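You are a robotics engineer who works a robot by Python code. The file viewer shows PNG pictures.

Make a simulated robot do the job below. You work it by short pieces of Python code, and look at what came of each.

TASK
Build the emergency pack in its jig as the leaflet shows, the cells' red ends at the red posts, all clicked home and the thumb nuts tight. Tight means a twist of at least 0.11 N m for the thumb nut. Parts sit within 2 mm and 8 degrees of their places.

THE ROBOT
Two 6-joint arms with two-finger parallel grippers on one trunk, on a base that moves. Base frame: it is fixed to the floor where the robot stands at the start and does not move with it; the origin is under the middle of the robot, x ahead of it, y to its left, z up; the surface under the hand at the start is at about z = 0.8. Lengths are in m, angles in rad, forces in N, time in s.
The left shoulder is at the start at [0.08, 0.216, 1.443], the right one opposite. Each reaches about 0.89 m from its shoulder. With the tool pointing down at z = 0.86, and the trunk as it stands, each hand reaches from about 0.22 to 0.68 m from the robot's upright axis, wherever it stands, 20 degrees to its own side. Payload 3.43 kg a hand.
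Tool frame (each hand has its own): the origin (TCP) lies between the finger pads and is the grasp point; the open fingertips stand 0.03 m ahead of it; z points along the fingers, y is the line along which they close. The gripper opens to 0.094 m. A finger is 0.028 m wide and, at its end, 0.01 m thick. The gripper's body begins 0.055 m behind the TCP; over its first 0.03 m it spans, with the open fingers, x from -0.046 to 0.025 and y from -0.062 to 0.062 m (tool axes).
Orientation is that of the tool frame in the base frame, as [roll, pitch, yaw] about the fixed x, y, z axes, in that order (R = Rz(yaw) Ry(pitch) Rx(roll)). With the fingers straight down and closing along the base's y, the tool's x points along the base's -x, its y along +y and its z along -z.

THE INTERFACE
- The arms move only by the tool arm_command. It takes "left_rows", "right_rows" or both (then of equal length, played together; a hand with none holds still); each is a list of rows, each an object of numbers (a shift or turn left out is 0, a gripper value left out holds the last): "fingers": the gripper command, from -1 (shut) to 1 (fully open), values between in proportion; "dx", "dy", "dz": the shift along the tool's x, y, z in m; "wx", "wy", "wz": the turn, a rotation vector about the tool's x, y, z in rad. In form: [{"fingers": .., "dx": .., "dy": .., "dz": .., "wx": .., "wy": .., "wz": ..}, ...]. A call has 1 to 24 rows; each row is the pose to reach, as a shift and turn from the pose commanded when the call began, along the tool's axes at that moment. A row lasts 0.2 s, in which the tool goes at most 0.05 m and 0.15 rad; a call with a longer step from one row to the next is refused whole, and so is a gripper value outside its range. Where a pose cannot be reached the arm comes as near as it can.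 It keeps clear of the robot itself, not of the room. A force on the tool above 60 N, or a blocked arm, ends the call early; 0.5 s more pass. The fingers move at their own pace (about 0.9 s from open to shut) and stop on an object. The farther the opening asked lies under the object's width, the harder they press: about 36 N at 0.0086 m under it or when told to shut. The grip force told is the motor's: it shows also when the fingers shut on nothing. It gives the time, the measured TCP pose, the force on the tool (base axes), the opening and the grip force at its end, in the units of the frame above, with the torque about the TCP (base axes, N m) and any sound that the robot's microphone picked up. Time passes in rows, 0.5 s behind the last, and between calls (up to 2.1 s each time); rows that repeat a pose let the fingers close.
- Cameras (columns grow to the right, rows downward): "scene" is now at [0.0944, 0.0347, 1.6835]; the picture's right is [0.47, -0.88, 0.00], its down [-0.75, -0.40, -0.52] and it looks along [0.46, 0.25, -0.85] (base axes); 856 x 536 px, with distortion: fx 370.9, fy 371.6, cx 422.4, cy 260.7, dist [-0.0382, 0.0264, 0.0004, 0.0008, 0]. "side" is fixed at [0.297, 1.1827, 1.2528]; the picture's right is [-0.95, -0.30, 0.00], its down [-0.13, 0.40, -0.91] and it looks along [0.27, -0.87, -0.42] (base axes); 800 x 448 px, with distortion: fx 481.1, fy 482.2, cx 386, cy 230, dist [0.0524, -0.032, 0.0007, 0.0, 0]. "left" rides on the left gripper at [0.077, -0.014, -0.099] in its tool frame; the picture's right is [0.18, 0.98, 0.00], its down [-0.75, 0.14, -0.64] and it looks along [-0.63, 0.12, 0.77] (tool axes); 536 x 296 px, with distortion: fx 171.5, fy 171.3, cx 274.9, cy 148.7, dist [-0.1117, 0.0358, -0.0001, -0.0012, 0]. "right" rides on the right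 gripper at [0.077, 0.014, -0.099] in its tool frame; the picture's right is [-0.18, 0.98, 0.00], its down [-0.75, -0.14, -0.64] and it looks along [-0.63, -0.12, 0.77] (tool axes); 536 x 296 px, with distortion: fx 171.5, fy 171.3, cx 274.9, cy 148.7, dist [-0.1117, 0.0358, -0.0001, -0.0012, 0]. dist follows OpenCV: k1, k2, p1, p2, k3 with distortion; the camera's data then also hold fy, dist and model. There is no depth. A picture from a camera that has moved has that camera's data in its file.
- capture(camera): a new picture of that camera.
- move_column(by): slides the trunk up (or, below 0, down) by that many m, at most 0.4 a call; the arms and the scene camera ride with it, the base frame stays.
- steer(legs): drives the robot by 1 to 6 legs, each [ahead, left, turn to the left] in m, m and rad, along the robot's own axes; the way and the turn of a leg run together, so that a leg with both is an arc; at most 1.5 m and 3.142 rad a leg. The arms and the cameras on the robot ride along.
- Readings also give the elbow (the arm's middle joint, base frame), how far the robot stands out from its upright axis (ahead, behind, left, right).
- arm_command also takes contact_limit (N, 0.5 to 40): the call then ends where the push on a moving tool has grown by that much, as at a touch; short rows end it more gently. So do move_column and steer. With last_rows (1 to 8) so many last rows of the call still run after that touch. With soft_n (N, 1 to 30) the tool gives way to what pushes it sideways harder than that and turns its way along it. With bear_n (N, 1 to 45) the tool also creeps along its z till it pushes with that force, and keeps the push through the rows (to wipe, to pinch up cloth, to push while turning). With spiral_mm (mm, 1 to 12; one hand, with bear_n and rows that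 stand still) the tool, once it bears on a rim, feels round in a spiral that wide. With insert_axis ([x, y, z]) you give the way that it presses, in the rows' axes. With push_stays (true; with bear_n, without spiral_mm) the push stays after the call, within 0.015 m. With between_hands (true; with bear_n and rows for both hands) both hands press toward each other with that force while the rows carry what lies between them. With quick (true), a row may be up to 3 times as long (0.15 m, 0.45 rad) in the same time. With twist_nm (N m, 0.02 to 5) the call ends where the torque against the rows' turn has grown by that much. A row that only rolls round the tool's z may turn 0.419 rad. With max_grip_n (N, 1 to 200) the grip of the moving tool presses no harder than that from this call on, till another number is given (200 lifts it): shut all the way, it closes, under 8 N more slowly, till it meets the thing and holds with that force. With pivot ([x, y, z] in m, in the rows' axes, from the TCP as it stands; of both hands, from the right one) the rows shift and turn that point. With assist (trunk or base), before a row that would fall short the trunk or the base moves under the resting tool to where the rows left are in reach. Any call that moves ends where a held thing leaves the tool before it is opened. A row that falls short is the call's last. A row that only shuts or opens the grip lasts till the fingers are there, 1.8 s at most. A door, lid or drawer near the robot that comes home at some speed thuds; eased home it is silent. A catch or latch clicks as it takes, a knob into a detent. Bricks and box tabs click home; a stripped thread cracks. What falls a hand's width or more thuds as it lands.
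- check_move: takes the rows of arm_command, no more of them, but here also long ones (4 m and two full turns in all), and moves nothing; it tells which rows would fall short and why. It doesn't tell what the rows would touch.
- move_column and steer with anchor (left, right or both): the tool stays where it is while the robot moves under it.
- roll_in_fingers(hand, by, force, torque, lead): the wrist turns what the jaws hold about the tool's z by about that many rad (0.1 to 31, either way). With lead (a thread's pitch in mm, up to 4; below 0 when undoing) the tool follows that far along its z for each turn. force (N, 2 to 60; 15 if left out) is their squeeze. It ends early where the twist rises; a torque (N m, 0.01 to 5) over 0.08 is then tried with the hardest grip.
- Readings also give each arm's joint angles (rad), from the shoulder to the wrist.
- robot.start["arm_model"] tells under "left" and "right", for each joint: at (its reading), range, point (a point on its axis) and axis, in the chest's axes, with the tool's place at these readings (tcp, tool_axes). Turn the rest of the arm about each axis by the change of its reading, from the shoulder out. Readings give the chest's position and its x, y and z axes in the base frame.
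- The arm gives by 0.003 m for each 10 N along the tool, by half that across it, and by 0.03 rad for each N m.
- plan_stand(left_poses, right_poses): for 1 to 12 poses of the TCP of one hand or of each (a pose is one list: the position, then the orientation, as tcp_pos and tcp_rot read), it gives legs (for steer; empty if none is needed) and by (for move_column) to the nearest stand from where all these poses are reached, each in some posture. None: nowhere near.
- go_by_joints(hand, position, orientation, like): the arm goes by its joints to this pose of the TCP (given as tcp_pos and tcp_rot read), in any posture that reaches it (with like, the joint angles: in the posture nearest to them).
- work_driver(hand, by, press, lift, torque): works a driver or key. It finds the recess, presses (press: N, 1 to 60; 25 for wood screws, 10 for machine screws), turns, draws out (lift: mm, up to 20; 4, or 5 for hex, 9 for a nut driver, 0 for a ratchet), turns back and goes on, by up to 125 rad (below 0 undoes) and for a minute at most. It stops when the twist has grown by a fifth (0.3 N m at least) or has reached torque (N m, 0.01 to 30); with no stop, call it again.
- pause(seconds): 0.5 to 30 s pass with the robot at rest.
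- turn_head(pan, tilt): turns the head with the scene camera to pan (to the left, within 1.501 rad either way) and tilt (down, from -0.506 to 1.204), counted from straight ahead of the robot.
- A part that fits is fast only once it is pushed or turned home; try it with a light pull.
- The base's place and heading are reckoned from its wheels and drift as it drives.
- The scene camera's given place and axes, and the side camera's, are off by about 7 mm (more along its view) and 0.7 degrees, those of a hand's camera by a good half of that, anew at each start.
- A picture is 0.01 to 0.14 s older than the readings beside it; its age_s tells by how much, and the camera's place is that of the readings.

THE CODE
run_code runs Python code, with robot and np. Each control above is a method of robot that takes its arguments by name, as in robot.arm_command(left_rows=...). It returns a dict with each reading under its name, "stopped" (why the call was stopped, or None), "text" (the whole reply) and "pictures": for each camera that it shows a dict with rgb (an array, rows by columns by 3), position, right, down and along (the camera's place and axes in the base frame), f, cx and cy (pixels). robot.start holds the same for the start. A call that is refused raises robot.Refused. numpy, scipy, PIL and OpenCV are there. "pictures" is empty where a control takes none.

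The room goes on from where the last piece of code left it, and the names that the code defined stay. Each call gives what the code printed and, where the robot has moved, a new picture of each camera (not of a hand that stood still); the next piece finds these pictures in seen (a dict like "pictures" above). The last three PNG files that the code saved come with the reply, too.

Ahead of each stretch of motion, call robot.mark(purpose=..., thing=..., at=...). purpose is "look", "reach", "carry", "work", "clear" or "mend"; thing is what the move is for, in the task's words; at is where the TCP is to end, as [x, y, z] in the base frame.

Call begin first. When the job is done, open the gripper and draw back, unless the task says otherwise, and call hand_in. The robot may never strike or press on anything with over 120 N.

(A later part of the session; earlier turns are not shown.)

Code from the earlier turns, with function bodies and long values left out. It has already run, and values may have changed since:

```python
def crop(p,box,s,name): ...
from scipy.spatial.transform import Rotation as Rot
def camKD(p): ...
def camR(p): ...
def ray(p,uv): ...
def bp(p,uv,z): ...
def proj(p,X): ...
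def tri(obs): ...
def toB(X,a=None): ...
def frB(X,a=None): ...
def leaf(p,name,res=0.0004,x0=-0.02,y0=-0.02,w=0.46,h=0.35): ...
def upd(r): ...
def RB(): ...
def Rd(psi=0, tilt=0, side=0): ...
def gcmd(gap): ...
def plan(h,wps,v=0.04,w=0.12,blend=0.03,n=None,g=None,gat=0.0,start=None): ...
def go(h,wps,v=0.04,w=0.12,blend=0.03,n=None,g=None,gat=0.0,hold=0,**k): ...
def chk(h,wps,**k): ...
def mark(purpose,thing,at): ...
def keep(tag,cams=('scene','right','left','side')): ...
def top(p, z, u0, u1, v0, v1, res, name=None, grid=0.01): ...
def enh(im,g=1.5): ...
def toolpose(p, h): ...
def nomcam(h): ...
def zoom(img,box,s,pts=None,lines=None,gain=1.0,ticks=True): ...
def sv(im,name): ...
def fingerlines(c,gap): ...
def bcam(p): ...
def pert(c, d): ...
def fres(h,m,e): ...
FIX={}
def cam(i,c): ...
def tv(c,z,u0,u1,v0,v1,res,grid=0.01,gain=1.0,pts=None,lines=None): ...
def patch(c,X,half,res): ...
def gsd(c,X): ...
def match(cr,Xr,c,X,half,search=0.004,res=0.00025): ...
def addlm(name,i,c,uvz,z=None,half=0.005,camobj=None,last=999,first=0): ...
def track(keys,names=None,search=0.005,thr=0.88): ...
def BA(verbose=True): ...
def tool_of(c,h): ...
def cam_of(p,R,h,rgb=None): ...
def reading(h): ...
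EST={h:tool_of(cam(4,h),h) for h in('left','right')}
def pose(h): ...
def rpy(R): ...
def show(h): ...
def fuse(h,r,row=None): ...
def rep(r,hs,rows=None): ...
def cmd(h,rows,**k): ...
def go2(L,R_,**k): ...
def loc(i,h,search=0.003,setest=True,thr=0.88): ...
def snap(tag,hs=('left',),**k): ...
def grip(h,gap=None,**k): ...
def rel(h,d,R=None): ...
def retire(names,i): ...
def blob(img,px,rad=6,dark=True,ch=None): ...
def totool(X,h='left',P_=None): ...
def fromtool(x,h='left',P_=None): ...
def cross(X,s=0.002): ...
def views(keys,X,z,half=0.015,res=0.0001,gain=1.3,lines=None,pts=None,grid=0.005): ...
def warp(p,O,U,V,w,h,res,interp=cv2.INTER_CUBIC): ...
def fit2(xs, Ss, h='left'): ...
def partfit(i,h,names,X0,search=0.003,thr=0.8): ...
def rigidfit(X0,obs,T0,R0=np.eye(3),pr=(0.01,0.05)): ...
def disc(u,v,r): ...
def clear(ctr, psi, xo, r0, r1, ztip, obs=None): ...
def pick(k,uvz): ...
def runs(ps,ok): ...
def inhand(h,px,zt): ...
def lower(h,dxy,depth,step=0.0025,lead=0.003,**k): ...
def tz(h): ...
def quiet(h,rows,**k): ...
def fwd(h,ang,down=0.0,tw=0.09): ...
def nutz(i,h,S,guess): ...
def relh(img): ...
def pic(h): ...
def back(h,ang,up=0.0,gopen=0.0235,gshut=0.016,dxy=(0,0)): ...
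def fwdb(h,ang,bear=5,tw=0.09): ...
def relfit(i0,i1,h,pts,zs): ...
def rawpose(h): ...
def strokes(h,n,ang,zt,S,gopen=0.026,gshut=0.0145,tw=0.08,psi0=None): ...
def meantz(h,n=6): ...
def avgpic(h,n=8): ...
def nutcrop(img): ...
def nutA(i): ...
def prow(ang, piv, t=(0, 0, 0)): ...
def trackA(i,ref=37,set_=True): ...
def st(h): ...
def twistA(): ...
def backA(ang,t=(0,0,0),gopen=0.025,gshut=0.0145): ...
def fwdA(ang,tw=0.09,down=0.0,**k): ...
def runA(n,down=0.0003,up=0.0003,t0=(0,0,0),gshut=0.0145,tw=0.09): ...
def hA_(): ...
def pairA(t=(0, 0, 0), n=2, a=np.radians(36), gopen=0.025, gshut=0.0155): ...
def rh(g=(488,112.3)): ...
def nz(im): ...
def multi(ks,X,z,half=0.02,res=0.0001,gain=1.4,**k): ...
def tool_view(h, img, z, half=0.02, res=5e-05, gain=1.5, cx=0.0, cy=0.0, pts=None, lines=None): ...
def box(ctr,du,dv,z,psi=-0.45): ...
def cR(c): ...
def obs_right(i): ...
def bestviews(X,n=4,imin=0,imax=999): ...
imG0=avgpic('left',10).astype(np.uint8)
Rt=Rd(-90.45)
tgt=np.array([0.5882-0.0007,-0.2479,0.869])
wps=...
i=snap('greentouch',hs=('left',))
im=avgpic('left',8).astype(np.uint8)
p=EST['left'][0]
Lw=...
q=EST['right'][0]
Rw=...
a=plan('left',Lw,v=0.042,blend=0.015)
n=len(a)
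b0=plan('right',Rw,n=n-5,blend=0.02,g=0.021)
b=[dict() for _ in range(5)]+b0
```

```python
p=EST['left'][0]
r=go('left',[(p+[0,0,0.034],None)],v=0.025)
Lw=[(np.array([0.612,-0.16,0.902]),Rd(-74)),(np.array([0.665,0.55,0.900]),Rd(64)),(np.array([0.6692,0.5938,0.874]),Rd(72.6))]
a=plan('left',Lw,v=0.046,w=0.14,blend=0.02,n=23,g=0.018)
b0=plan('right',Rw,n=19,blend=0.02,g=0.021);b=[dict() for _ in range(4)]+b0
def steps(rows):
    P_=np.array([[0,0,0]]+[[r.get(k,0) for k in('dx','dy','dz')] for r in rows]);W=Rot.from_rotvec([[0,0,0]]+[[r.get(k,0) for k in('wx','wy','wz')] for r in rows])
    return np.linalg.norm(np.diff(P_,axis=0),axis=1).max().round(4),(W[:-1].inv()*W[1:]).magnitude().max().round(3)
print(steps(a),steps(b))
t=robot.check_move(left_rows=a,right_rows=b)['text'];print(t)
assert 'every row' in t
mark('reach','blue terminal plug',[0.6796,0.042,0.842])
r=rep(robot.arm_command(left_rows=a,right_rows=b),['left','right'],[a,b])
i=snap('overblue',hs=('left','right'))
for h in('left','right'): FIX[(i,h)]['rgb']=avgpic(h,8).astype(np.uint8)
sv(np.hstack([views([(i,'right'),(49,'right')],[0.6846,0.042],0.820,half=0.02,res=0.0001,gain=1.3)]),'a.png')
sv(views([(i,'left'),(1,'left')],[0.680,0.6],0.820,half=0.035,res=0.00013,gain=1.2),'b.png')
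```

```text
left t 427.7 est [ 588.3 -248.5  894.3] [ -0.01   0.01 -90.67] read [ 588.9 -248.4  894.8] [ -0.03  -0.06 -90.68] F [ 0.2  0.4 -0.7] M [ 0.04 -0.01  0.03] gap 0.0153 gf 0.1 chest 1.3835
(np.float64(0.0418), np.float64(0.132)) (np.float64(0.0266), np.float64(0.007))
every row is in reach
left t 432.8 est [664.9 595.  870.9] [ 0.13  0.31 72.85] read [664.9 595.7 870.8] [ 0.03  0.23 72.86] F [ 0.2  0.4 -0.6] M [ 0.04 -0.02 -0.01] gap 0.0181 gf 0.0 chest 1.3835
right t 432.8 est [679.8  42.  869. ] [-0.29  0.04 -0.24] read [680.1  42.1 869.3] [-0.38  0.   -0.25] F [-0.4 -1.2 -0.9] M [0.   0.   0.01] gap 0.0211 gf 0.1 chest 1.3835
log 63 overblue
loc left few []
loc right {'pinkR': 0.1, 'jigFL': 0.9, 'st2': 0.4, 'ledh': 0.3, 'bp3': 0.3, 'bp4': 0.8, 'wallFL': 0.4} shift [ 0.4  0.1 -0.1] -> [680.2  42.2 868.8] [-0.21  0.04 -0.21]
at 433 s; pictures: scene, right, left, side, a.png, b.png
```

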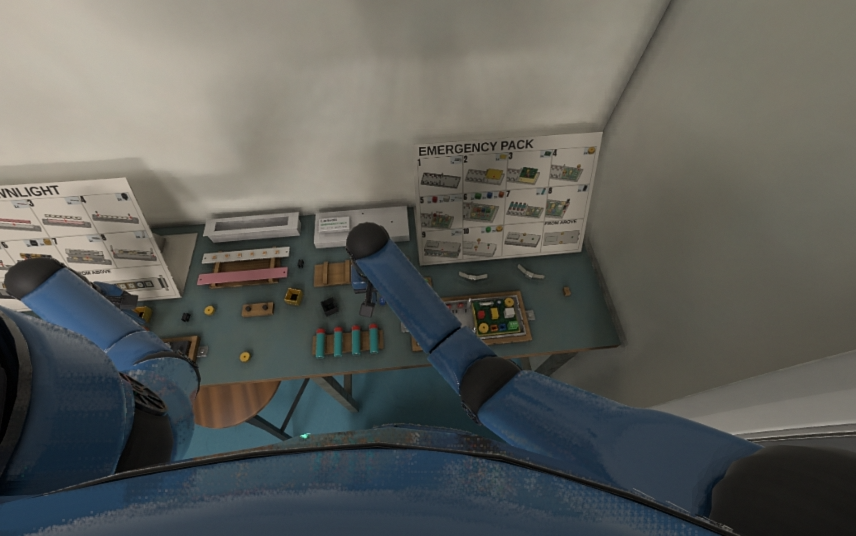

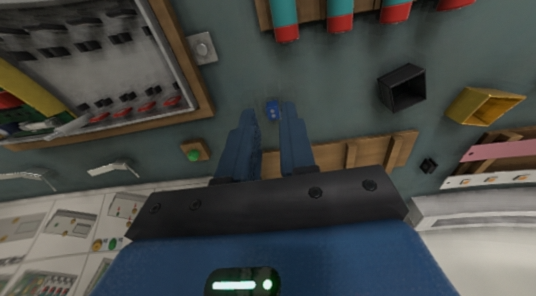

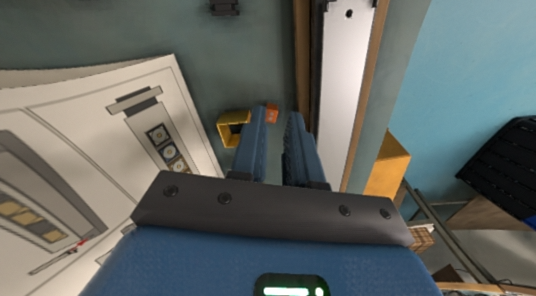

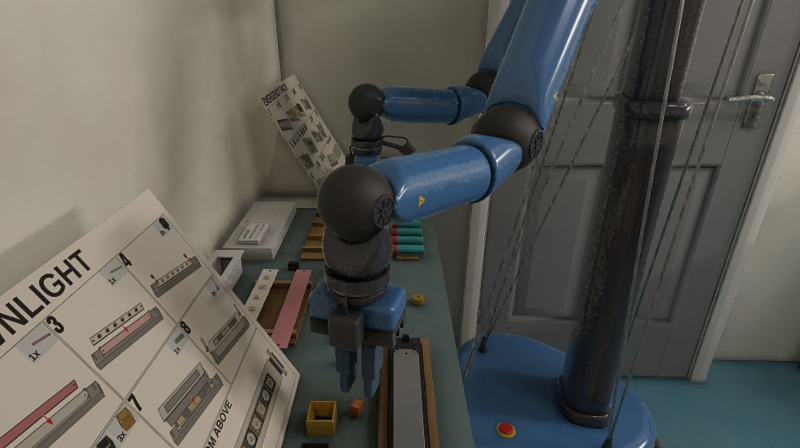

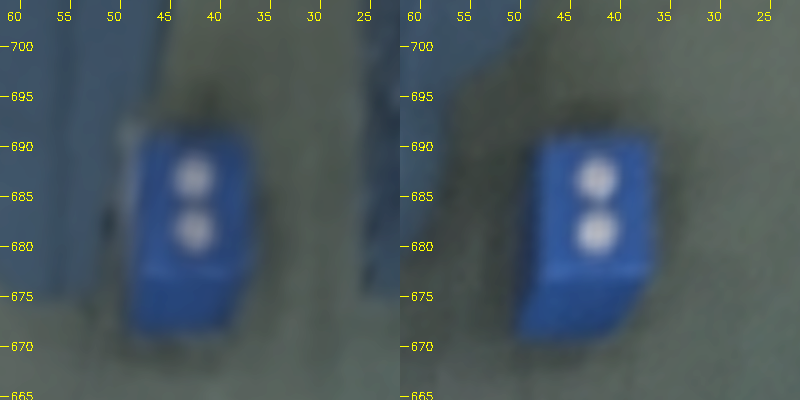

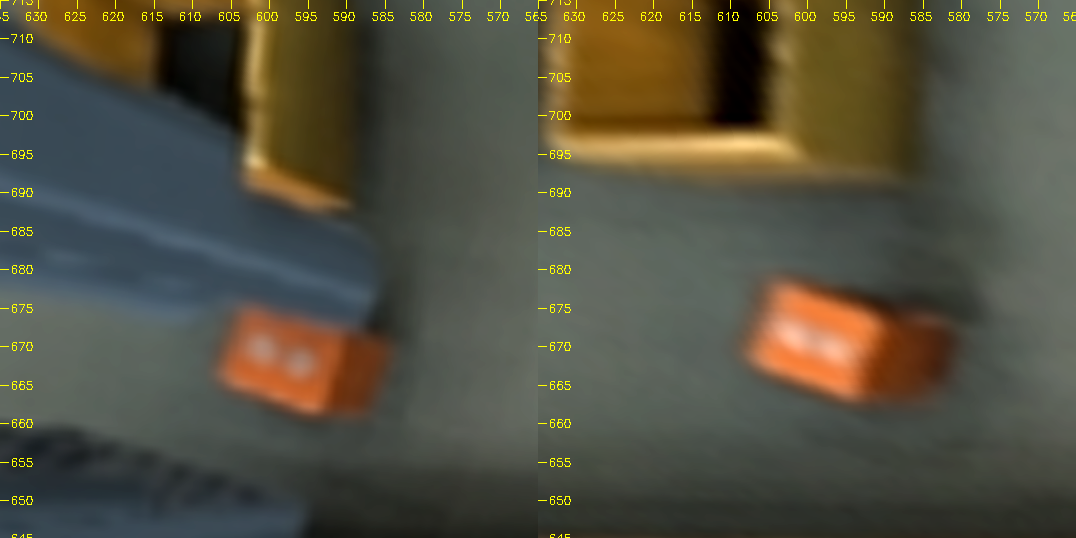

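```python
O=np.array([0.6687,0.5983,0.812])
ims=[]
for k in [(53,'left'),(48,'left'),(43,'left'),(42,'left'),(1,'left')]:
    c=cam(*k);q=proj(c,O+[0.002,0.001,0]);print(k,q)
    ims.append(zoom(c['rgb'],(q[0]-14,q[1]-14,q[0]+14,q[1]+14),9,gain=1.2,ticks=False)[:250,:250])
sd=avgpic('side',12).astype(np.uint8)
r1=np.hstack(ims)
ims2=[zoom(sd,(343,393,371,421),9,gain=1.3,ticks=False)[:250,:250]]
c=cam(63,'left');q=proj(c,O);ims2.append(zoom(c['rgb'],(q[0]-14,q[1]-14,q[0]+14,q[1]+14),9,gain=1.2,ticks=False)[:250,:250])
for k,X in [((43,'left'),[0.645,0.2627,0.812]),((53,'left'),[0.645,0.2627,0.812]),((3,'right'),[0.684,0.042,0.812])]:
    c=cam(*k);q=proj(c,X);ims2.append(zoom(c['rgb'],(q[0]-14,q[1]-14,q[0]+14,q[1]+14),9,gain=1.3,ticks=False)[:250,:250])
sv(np.vstack([r1,np.hstack(ims2)]),'a.png')
sc=avgpic('scene',12).astype(np.uint8)
sv(zoom(sc,(410,130,610,270),6,gain=1.2,ticks=False),'b.png')
```

```text
(53, 'left') [448.135  172.7888]
(48, 'left') [428.7883 148.2968]
(43, 'left') [664.6691 -13.5128]
(42, 'left') [551.639    8.1069]
(1, 'left') [419.2377  35.3504]
at 433 s; pictures: a.png, b.png
```

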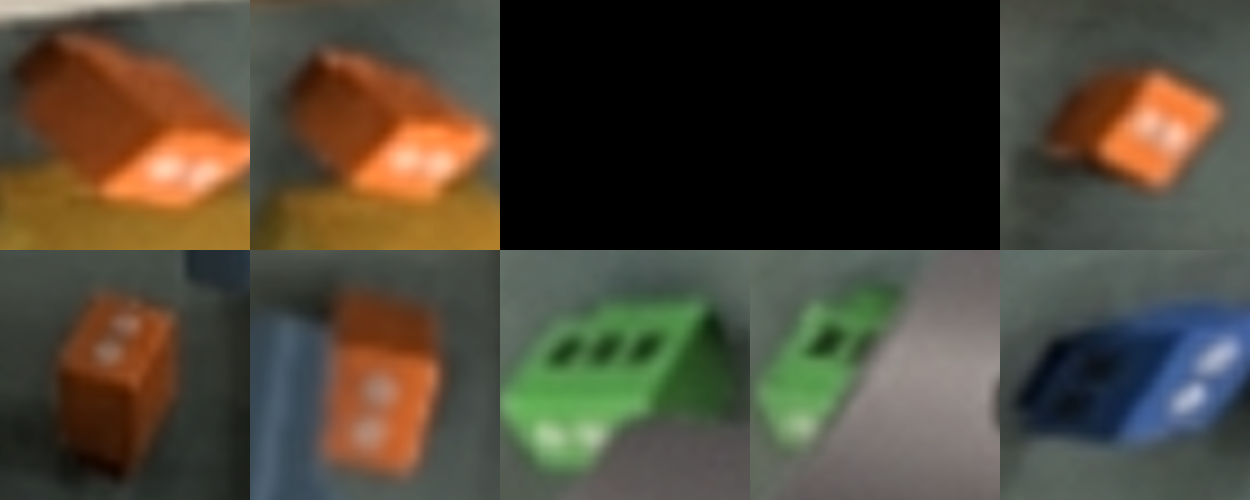

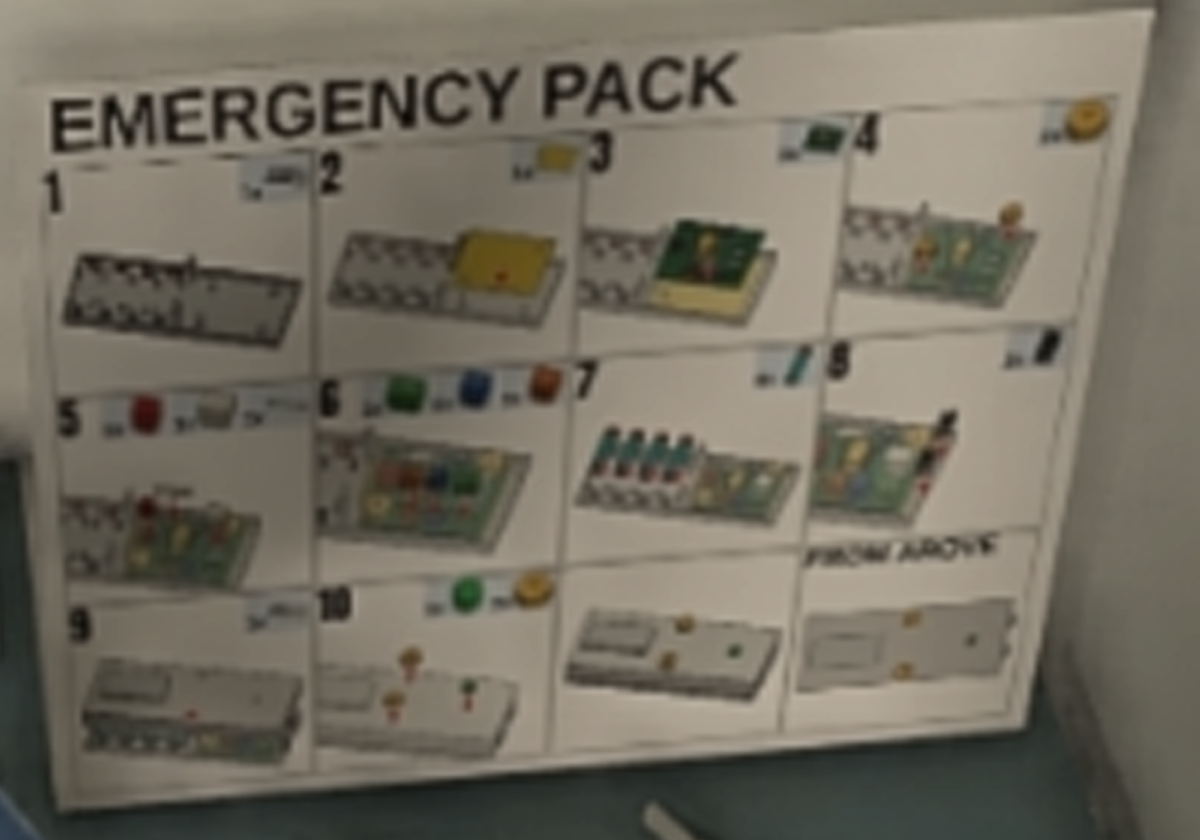

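```python
Ro=Rd(72.0);To=np.array([0.6687,0.5983,0.8423])-Ro@np.array([-0.0062,0.0009,0])
Rb=Rd(-0.3);Tb=np.array([0.6842,0.0424,0.842])-Rb@np.array([-0.0052,-0.0004,0])
print(To,Tb)
r=go2(dict(wps=[(To+[0,0,0.014],Ro),(To,Ro)],v=0.012,g=0.0165),dict(wps=[(Tb+[0,0,0.014],Rb),(Tb,Rb)],v=0.012))
i=snap('bluedown',hs=('left','right'))
imL=avgpic('left',8).astype(np.uint8);imR=avgpic('right',8).astype(np.uint8)
sv(np.hstack([tool_view('left',imL,0.023,half=0.02,res=0.00008,gain=1.3),tool_view('right',imR,0.022,half=0.02,res=0.00008,gain=1.3)]),'a.png')
```

```text
[0.6676 0.5921 0.8423] [0.679  0.0428 0.842 ]
left t 434.0 est [670.  591.9 843.1] [-0.05 -0.23 71.83] read [669.9 593.1 844.5] [-0.03 -0.29 71.77] F [-0.4 -0.3  1.1] M [-0.   -0.04  0.01] gap 0.0163 gf 0.1 chest 1.3835
right t 434.0 est [679.1  42.9 842.2] [ 0.22 -0.05 -0.67] read [679.1  42.4 842.8] [ 0.15 -0.06 -0.65] F [-0.4  0.2  0.4] M [-0.02  0.01 -0.02] gap 0.0211 gf 0.1 chest 1.3835
log 64 bluedown
loc left few []
loc right {'pinkR': 0.2, 'st2': 0.4, 'ledh': 0.6, 'bp3': 0.3, 'bp4': 1.3, 'boltL': 0.3, 'wallFL': 0.5} shift [ 0.6 -0.2 -0.1] -> [679.6  42.7 842.1] [ 0.34 -0.03 -0.64]
at 434 s; pictures: scene, right, left, side, a.png
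```

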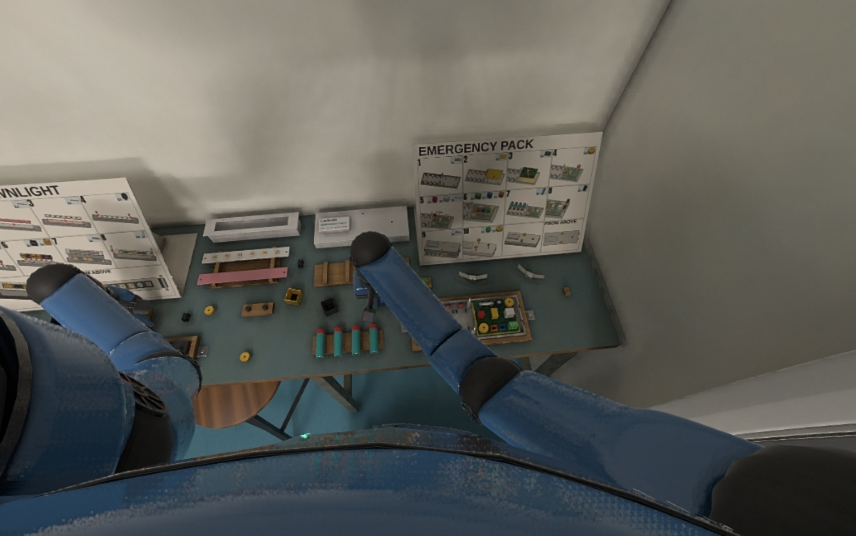

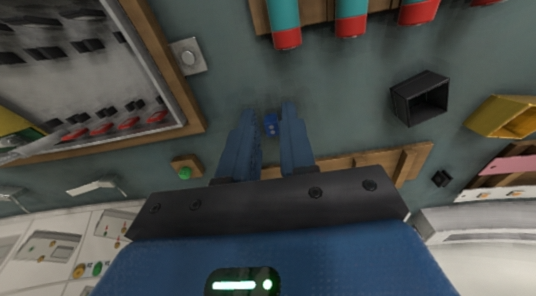

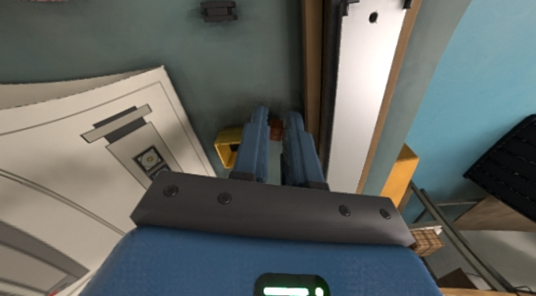

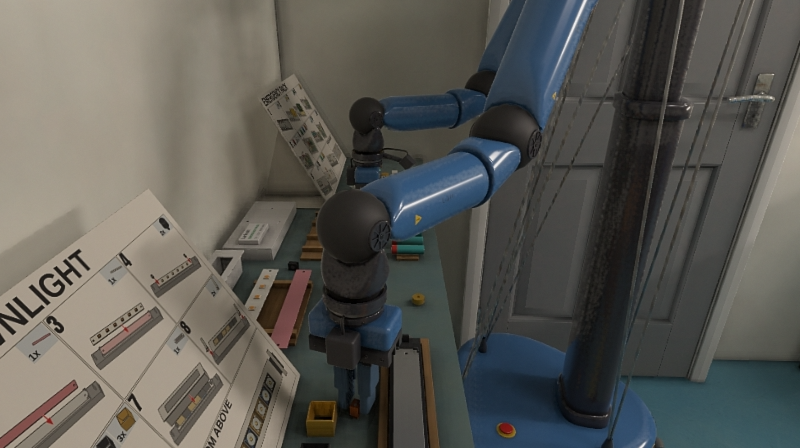

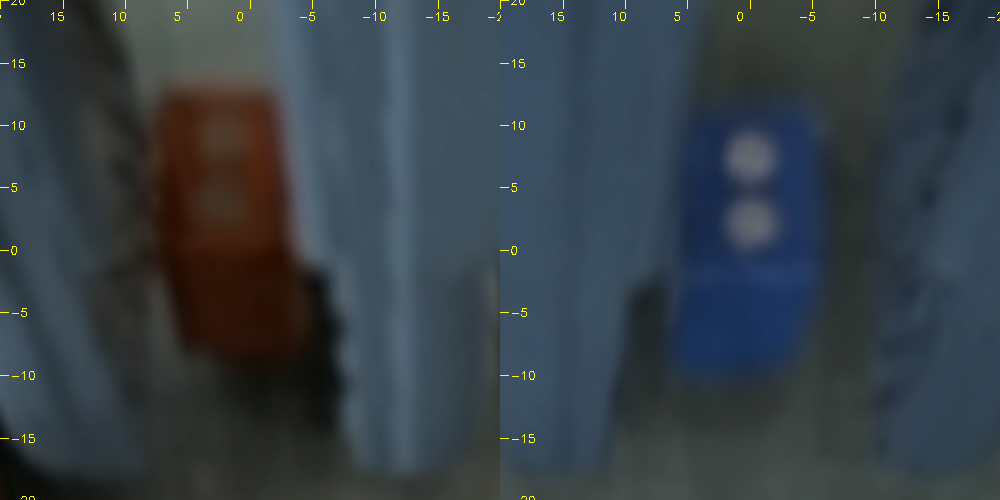

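```python
r=rep(robot.arm_command(left_rows=[dict(fingers=-1.0)],right_rows=[dict(fingers=-1.0)]),['left','right'],[[{}],[{}]])
imO0=avgpic('left',10).astype(np.uint8);imB0=avgpic('right',10).astype(np.uint8)
Rt=Rd(-90.45)
tgt=np.array([0.5886,-0.2248,0.870])-Rt@np.array([-0.0048,-0.0003,0])
mark('carry','blue terminal plug',[tgt[0],tgt[1],0.860])
p=EST['right'][0]
wps=[(p+[0,0,0.035],None),(np.array([0.665,0.0,0.902]),Rd(-18)),(np.array([0.612,-0.155,0.904]),Rd(-72)),(np.array([tgt[0]+0.002,tgt[1]+0.006,0.897]),Rt),(tgt+[0,0,0.012],Rt),(tgt,Rt)]
t=robot.check_move(right_rows=plan('right',wps,v=0.04,blend=0.02))['text'];print(t)
assert 'every row' in t
r=go('right',wps,v=0.04,blend=0.02,hold=1)
i=snap('bluehover',hs=('right',));print(i)
im=avgpic('right',10).astype(np.uint8);FIX[(i,'right')]['rgb']=im
sv(np.hstack([zoom(im,(243,90,298,145),10,gain=1.8),zoom(imB0,(243,90,298,145),10,gain=1.5)]),'b.png')
sv(np.vstack([views([(i,'right'),(61,'left')],[0.588,-0.218],0.8228,half=0.025,res=0.0001,gain=1.8)]),'a.png')
sv(np.hstack([tool_view('left',imO0,0.024,half=0.02,res=0.00008,gain=1.8),tool_view('right',im,0.022,half=0.02,res=0.00008,gain=1.8)]),'c.png')
```

```text
left t 434.8 est [670.  591.5 843.3] [-0.05 -0.23 71.83] read [669.9 591.5 844.2] [-0.03 -0.29 71.77] F [0.6 0.  0.9] M [-0.01  0.01 -0.01] gap 0.0102 gf 35.9 chest 1.3835
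right t 434.8 est [679.6  42.7 842.2] [ 0.29 -0.04 -0.66] read [680.8  42.4 843. ] [ 0.15 -0.06 -0.65] F [-0.3 -0.7 -0.4] M [-0.01 -0.03 -0.01] gap 0.0102 gf 36.0 chest 1.3835
every row is in reach
right t 438.6 est [ 587.6 -220.8  871.1] [  0.13  -0.1  -90.37] read [ 587.6 -220.6  871.2] [  0.15  -0.11 -90.39] F [ 0.4  0.8 -0.3] M [ 0.01 -0.    0.02] gap 0.0102 gf 36.2 chest 1.3835
log 65 bluehover
loc right {'jigFR': 0.1, 'bp1': 0.4, 'st2': 0.0, 'wallFR': 0.3} shift [-0.2  0.   0.4] -> [ 587.4 -220.8  871.5] [  0.12  -0.13 -90.38]
65
at 439 s; pictures: scene, right, left, side, b.png, a.png, c.png
```

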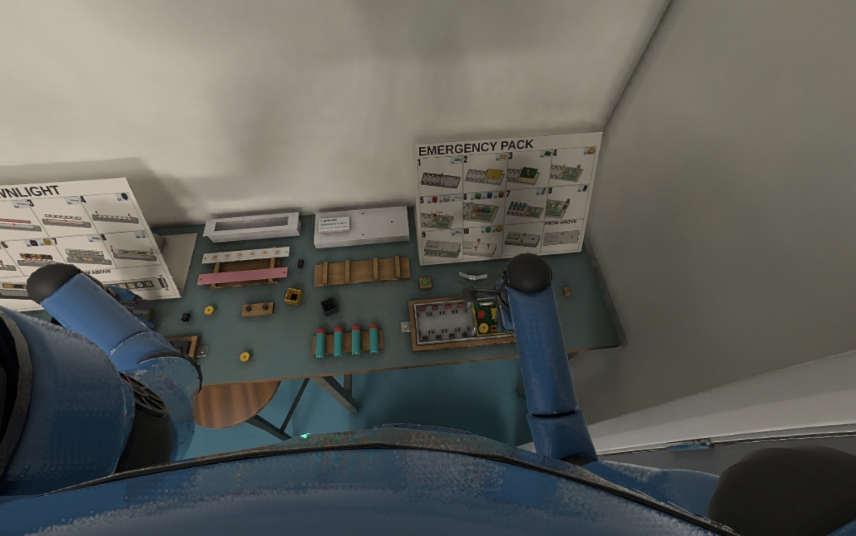

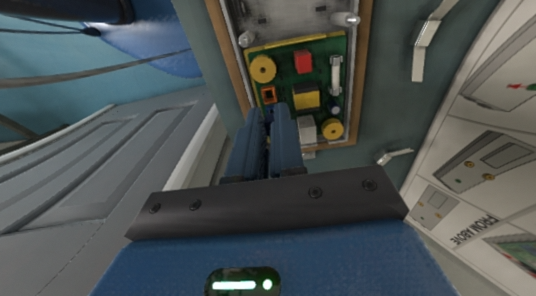

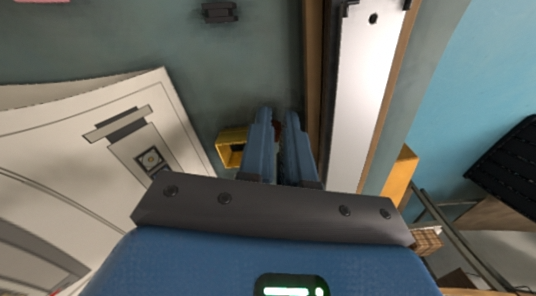

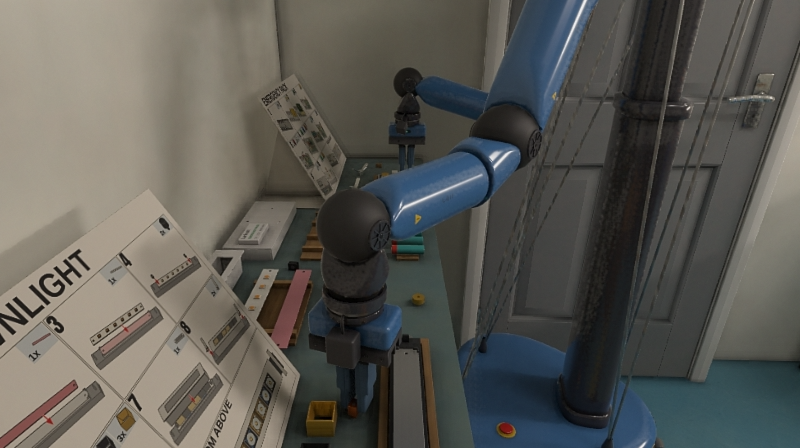

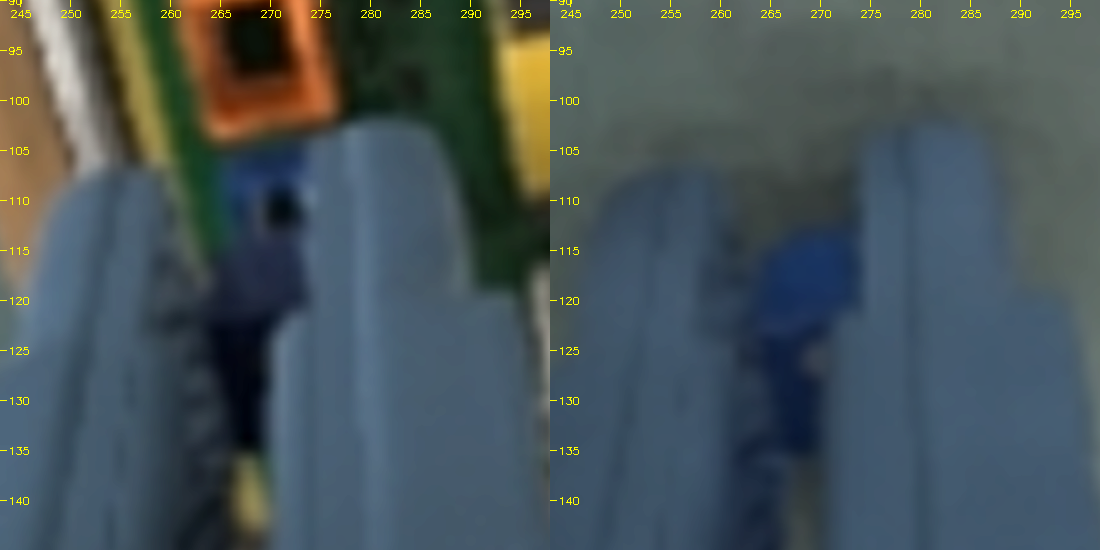

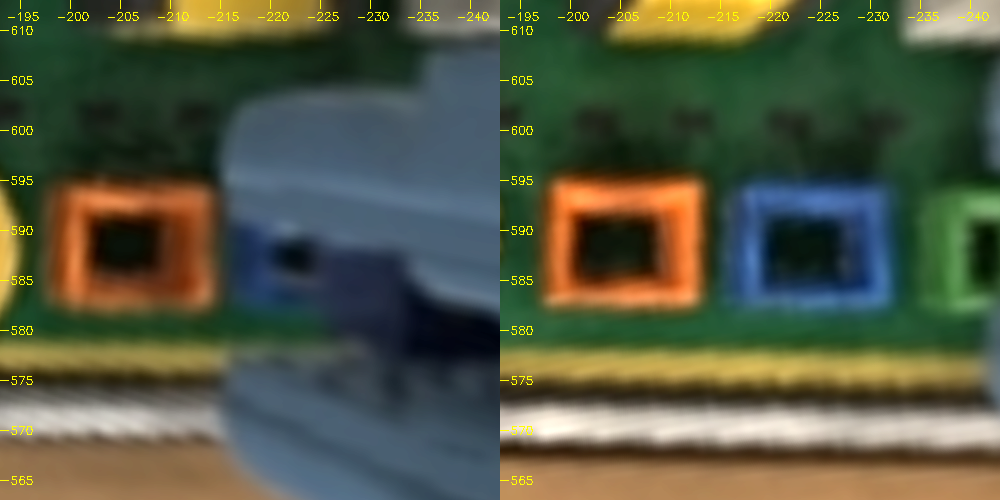

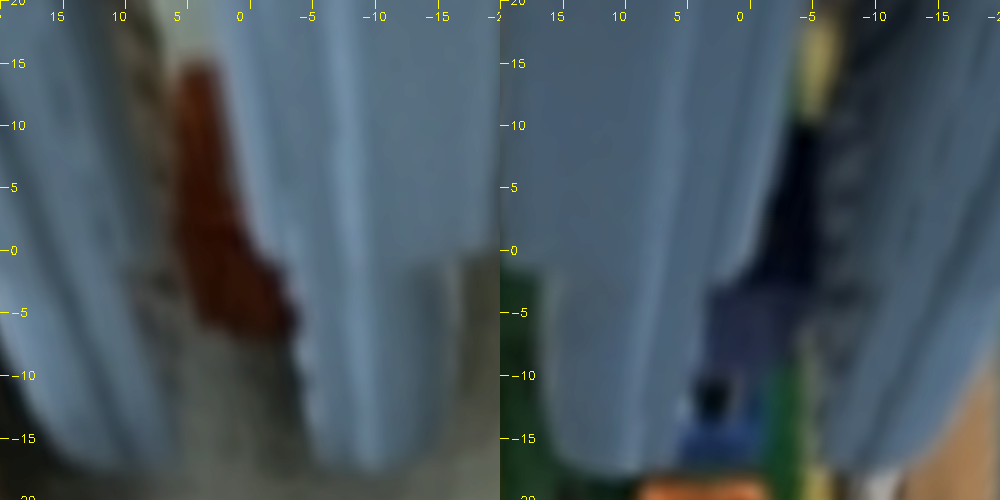

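```python
p=EST['right'][0]
mark('work','blue terminal plug',p+[0.0007,-0.0005,-0.012])
r=lower('right',(0.0007,-0.0005),0.0155,step=0.002,contact_limit=9)
i=snap('bluetouch',hs=('right',))
im=avgpic('right',8).astype(np.uint8)
sv(np.hstack([zoom(im,(243,90,298,145),10,gain=2.0)]),'b.png')
```

```text
>> stopped in row 9 (right hand): the force on the tool changed by as much as was asked; the commanded pose now lies on the row's line, as far along as the tool got ['heard: snap', "stopped in row 9 (right hand): the force on the tool changed by as much as was asked; the commanded pose now lies on the row's line, as far along as the tool got"]
right t 441.2 est [ 590.4 -220.5  859.8] [  0.2   -0.11 -90.29] read [ 590.5 -220.   860.1] [  0.21  -0.11 -90.39] F [-0.8  0.2  0.6] M [ 0.01 -0.03 -0.02] gap 0.0102 gf 36.0 chest 1.3832
log 66 bluetouch
loc right {'jigFR': 0.2, 'bp1': 0.3, 'st2': 0.1, 'wallFR': 0.7} shift [-1.2 -0.3  0.6] -> [ 589.2 -220.8  860.4] [  0.15  -0.16 -90.34]
at 441 s; pictures: scene, right, side, b.png
```

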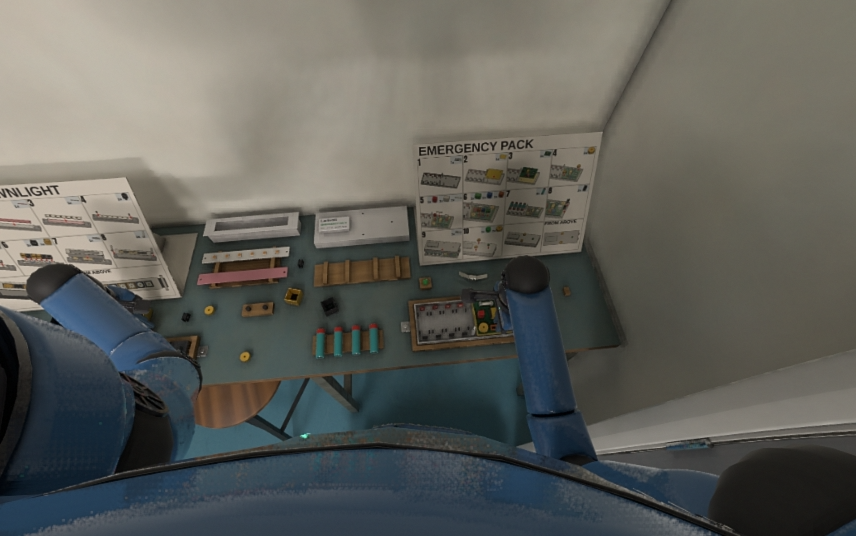

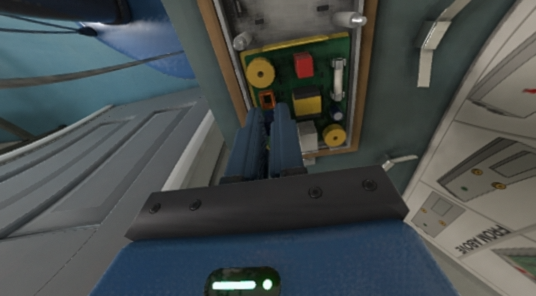

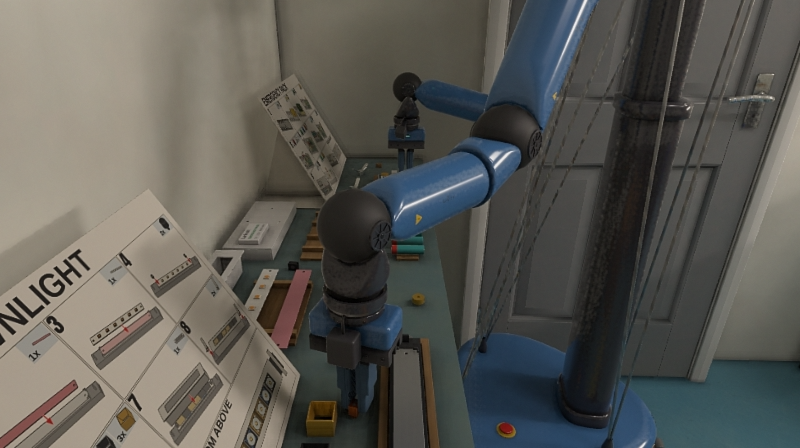

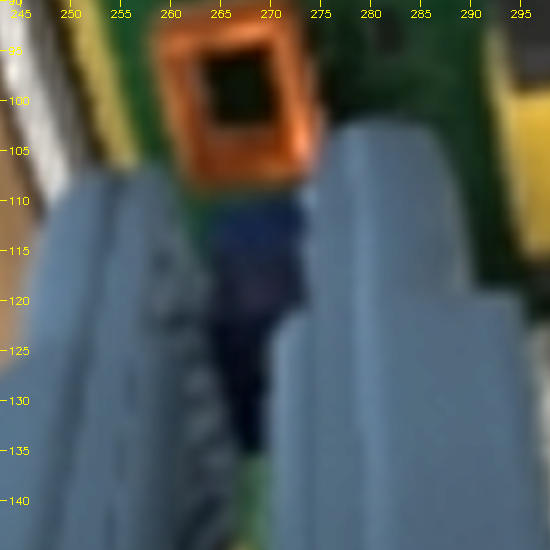

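```python
q=EST['right'][0]
mark('clear','blue terminal plug',q+[0,0,0.034])
r=grip('right',0.0155)
p=EST['left'][0]
r=go2(dict(wps=[(p+[0,0,0.04],None)],v=0.025),dict(wps=[(q+[0,0,0.034],None)],v=0.025))
Rt=Rd(-90.45)
tgt=np.array([0.5888,-0.2064,0.873])-Rt@np.array([-0.0082,0.0008,0])
Lw=[(np.array([0.66,0.52,0.903]),Rd(56)),(np.array([0.615,-0.135,0.907]),Rd(-78)),(np.array([tgt[0]+0.003,tgt[1]+0.004,0.897]),Rt),(tgt,Rt)]
Rw=[(np.array([0.587,-0.35,0.893]),Rd(-20)),(np.array([0.585,-0.395,0.877]),Rd(8))]
a=plan('left',Lw,v=0.046,w=0.14,blend=0.015,n=24)
b=plan('right',Rw,n=15,blend=0.02,g=0.03,gat=0.3);b+=[dict(b[-1]) for _ in range(9)]
print(steps(a),steps(b))
t=robot.check_move(left_rows=a,right_rows=b)['text'];print(t)
assert 'every row' in t
mark('carry','orange terminal plug',[tgt[0],tgt[1],0.862])
r=rep(robot.arm_command(left_rows=a,right_rows=b),['left','right'],[a,b])
i=snap('orangehover',hs=('left','right'))
for h in('left','right'): FIX[(i,h)]['rgb']=avgpic(h,10).astype(np.uint8)
camRo=dict(FIX[(i,'right')])
im=FIX[(i,'left')]['rgb']
sv(np.hstack([zoom(im,(250,90,305,145),10,gain=1.8),zoom(imO0,(250,90,305,145),10,gain=1.5)]),'b.png')
sv(np.vstack([views([(i,'left'),(61,'left')],[0.588,-0.205],0.8228,half=0.025,res=0.0001,gain=1.8)]),'a.png')
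qq=proj(camRo,[0.588,-0.222,0.83])
sv(zoom(camRo['rgb'],(qq[0]-50,qq[1]-25,qq[0]+50,qq[1]+25),10,gain=1.6),'c.png')
```

```text
right t 441.9 est [ 589.5 -220.7  860.2] [  0.16  -0.14 -90.32] read [ 590.8 -219.9  859.8] [  0.15  -0.11 -90.39] F [ 0.5 -0.3 -0.7] M [-0.01  0.   -0.02] gap 0.0153 gf 0.0 chest 1.3828
left t 442.9 est [670.1 591.2 883.4] [-0.05 -0.21 71.84] read [670.  590.8 884.1] [-0.03 -0.29 71.88] F [ 0.1 -0.3 -0.3] M [-0.02 -0.02  0.  ] gap 0.0102 gf 36.0 chest 1.3828
right t 442.9 est [ 589.6 -220.8  894. ] [  0.18  -0.12 -90.34] read [ 590.  -220.7  893.6] [  0.21  -0.11 -90.39] F [ 0.3 -0.2 -0.1] M [ 0.   -0.03 -0.03] gap 0.0153 gf 0.0 chest 1.3828
(np.float64(0.0383), np.float64(0.129)) (np.float64(0.0133), np.float64(0.127))
every row is in reach
left t 448.0 est [ 587.3 -197.4  873.4] [  0.01   0.13 -90.4 ] read [ 587.  -197.7  873.1] [ -0.02   0.11 -90.39] F [0.2 1.2 0.1] M [-0.    0.03 -0.01] gap 0.0102 gf 35.9 chest 1.3828
right t 448.0 est [ 585.  -394.3  876.9] [-0.16  0.17  7.99] read [ 585.1 -394.9  876.4] [-0.21  0.17  7.94] F [ 0.6 -0.2 -0.5] M [-0.   -0.01  0.  ] gap 0.0301 gf 0.1 chest 1.3828
log 67 orangehover
loc left {'st1': 0.3, 'st2': 0.2} shift [-0.8 -1.4 -0.5] -> [ 586.5 -198.8  872.9] [ -0.05   0.08 -90.49]
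loc right {'bp1': 0.4, 'bp2': 0.1, 'st1': 0.0, 'wallFR': 0.6, 'boltR': 0.1, 'wallNR': 0.8} shift [ 0.3  0.6 -0.9] -> [ 585.2 -393.8  876. ] [-0.16  0.19  8.05]
at 448 s; pictures: scene, right, left, side, b.png, a.png, c.png
```

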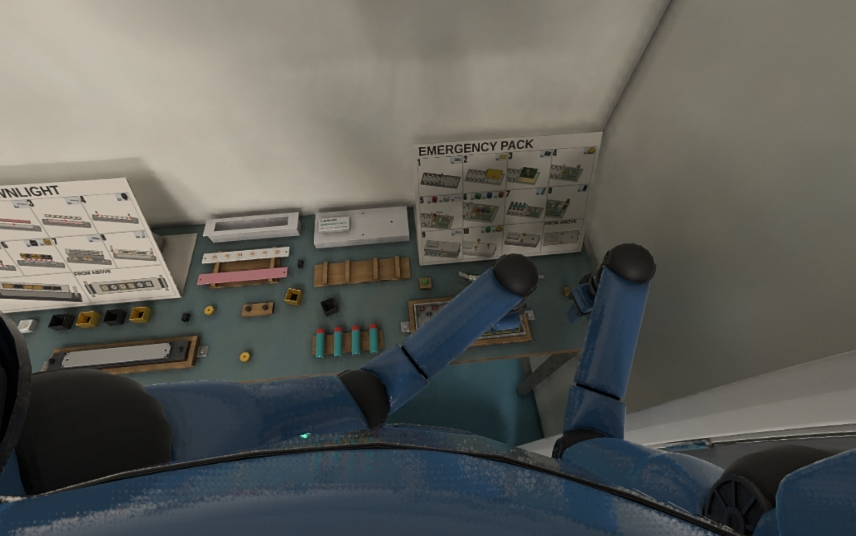

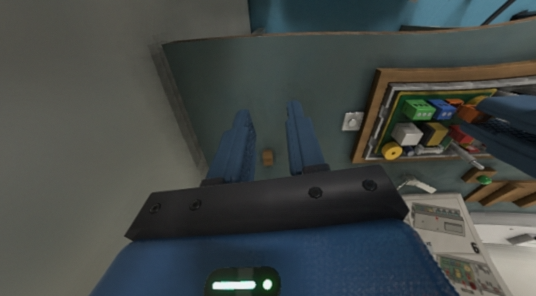

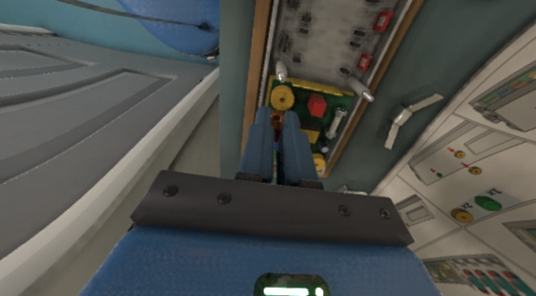

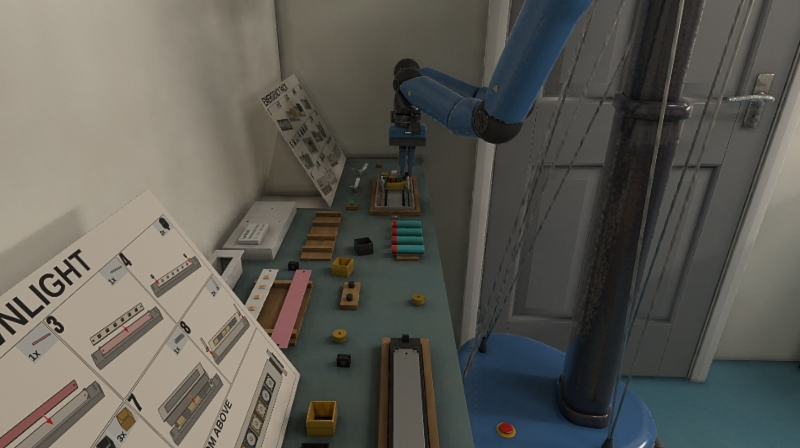

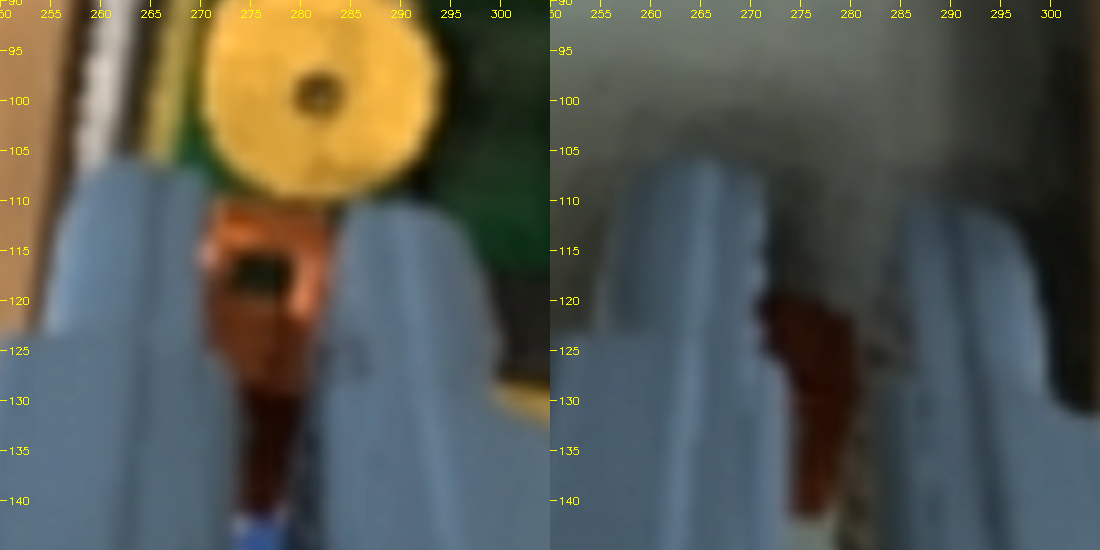

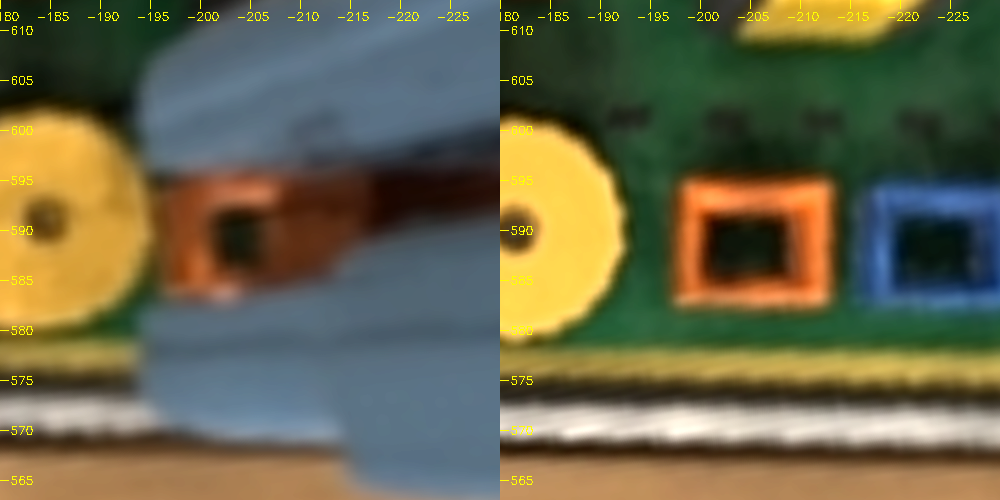

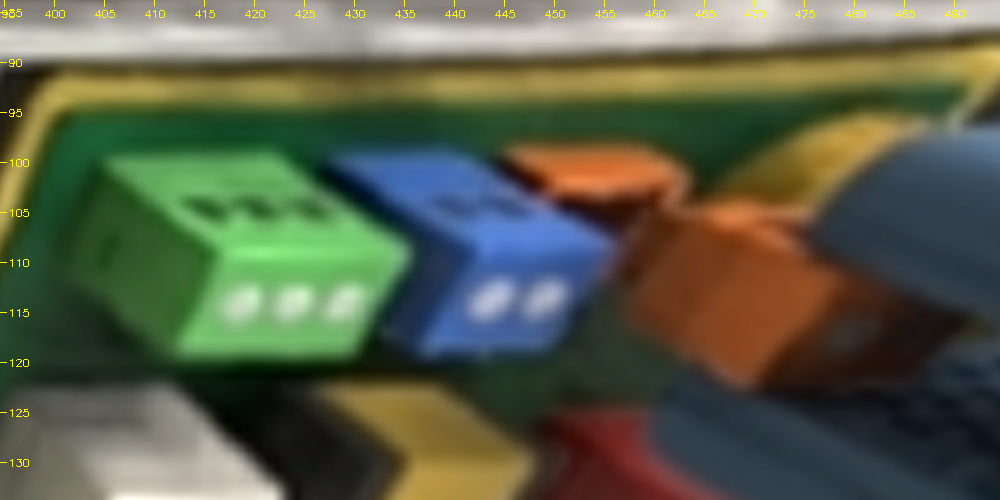

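```python
for z in (0.848,0.849,0.850): print(z,[(bp(camRo,p,z)*1000).round(1) for p in[(478.3,109.7),(469.2,122.6)]])
for z in (0.837,0.838): print(z,[(bp(camRo,p,z)*1000).round(1) for p in[(441.7,109),(436,119),(443.5,113.8),(449,113.4),(423.8,114)]])
print([(inhand('left',p,z)*1000).round(1) for p,z in[((276.5,129.5),0.024),((276,141.8),0.024),((276.3,120.3),0.038)]])
sv(views([(67,'right')],[0.588,-0.207],0.849,half=0.02,res=0.00008,gain=1.8),'a.png')
```

```text
0.848 [array([ 580.7, -212.1,  848. ]), array([ 593.6, -210.2,  848. ])]
0.849 [array([ 580.1, -213.4,  849. ]), array([ 593. , -211.6,  849. ])]
0.85 [array([ 579.6, -214.8,  850. ]), array([ 592.3, -213. ,  850. ])]
0.837 [array([ 584.4, -232.7,  837. ]), array([ 595.2, -232.1,  837. ]), array([ 589.6, -227.7,  837. ]), array([ 589.4, -222.4,  837. ]), array([ 589.3, -247.9,  837. ])]
0.838 [array([ 583.9, -233.8,  838. ]), array([ 594.6, -233.2,  838. ]), array([ 589.1, -228.9,  838. ]), array([ 588.8, -223.6,  838. ]), array([ 588.7, -248.9,  838. ])]
[array([-2. ,  2.5, 24. ]), array([-14.9,   4.5,  24. ]), array([-1.3,  2.2, 38. ])]
at 448 s; pictures: a.png
```

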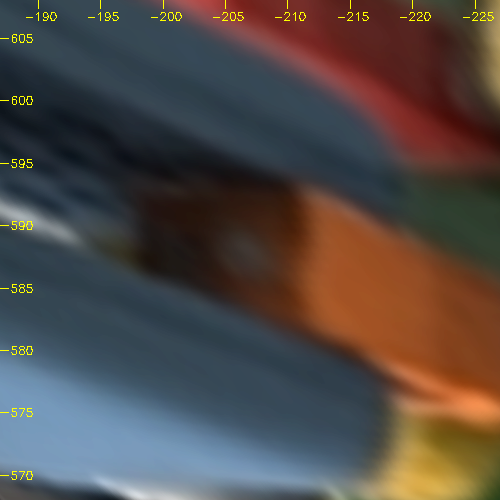

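```python
p=EST['left'][0]
mark('work','orange terminal plug',p+[0.002,-0.0005,-0.012])
r=lower('left',(0.0016,-0.0004),0.017,step=0.002,contact_limit=9)
i=snap('orangetouch',hs=('left',))
def obs_right(i):
    FIX[(i,'right')]=dict(camRo);FIX[(i,'right')]['rgb']=avgpic('right',10).astype(np.uint8)
obs_right(i)
im=avgpic('left',8).astype(np.uint8)
sv(np.hstack([zoom(im,(250,90,300,140),10,gain=2.0),zoom(FIX[(i,'right')]['rgb'],(425,85,485,135),10,gain=1.8)]),'b.png')
```

```text
>> stopped in row 10 (left hand): the force on the tool changed by as much as was asked; the commanded pose now lies on the row's line, as far along as the tool got ['heard: snap', "stopped in row 10 (left hand): the force on the tool changed by as much as was asked; the commanded pose now lies on the row's line, as far along as the tool got"]
left t 450.9 est [ 589.6 -198.9  859.6] [  0.16  -0.27 -90.33] read [ 589.8 -198.5  859.4] [  0.15  -0.23 -90.33] F [0.6 0.  2.1] M [-0.01 -0.03 -0.01] gap 0.0102 gf 35.7 chest 1.3827
log 68 orangetouch
loc left {'st1': 0.2, 'st2': 0.2} shift [-0.2 -0.6 -0.4] -> [ 589.4 -199.5  859.2] [  0.14  -0.28 -90.37]
at 451 s; pictures: scene, left, side, b.png
```

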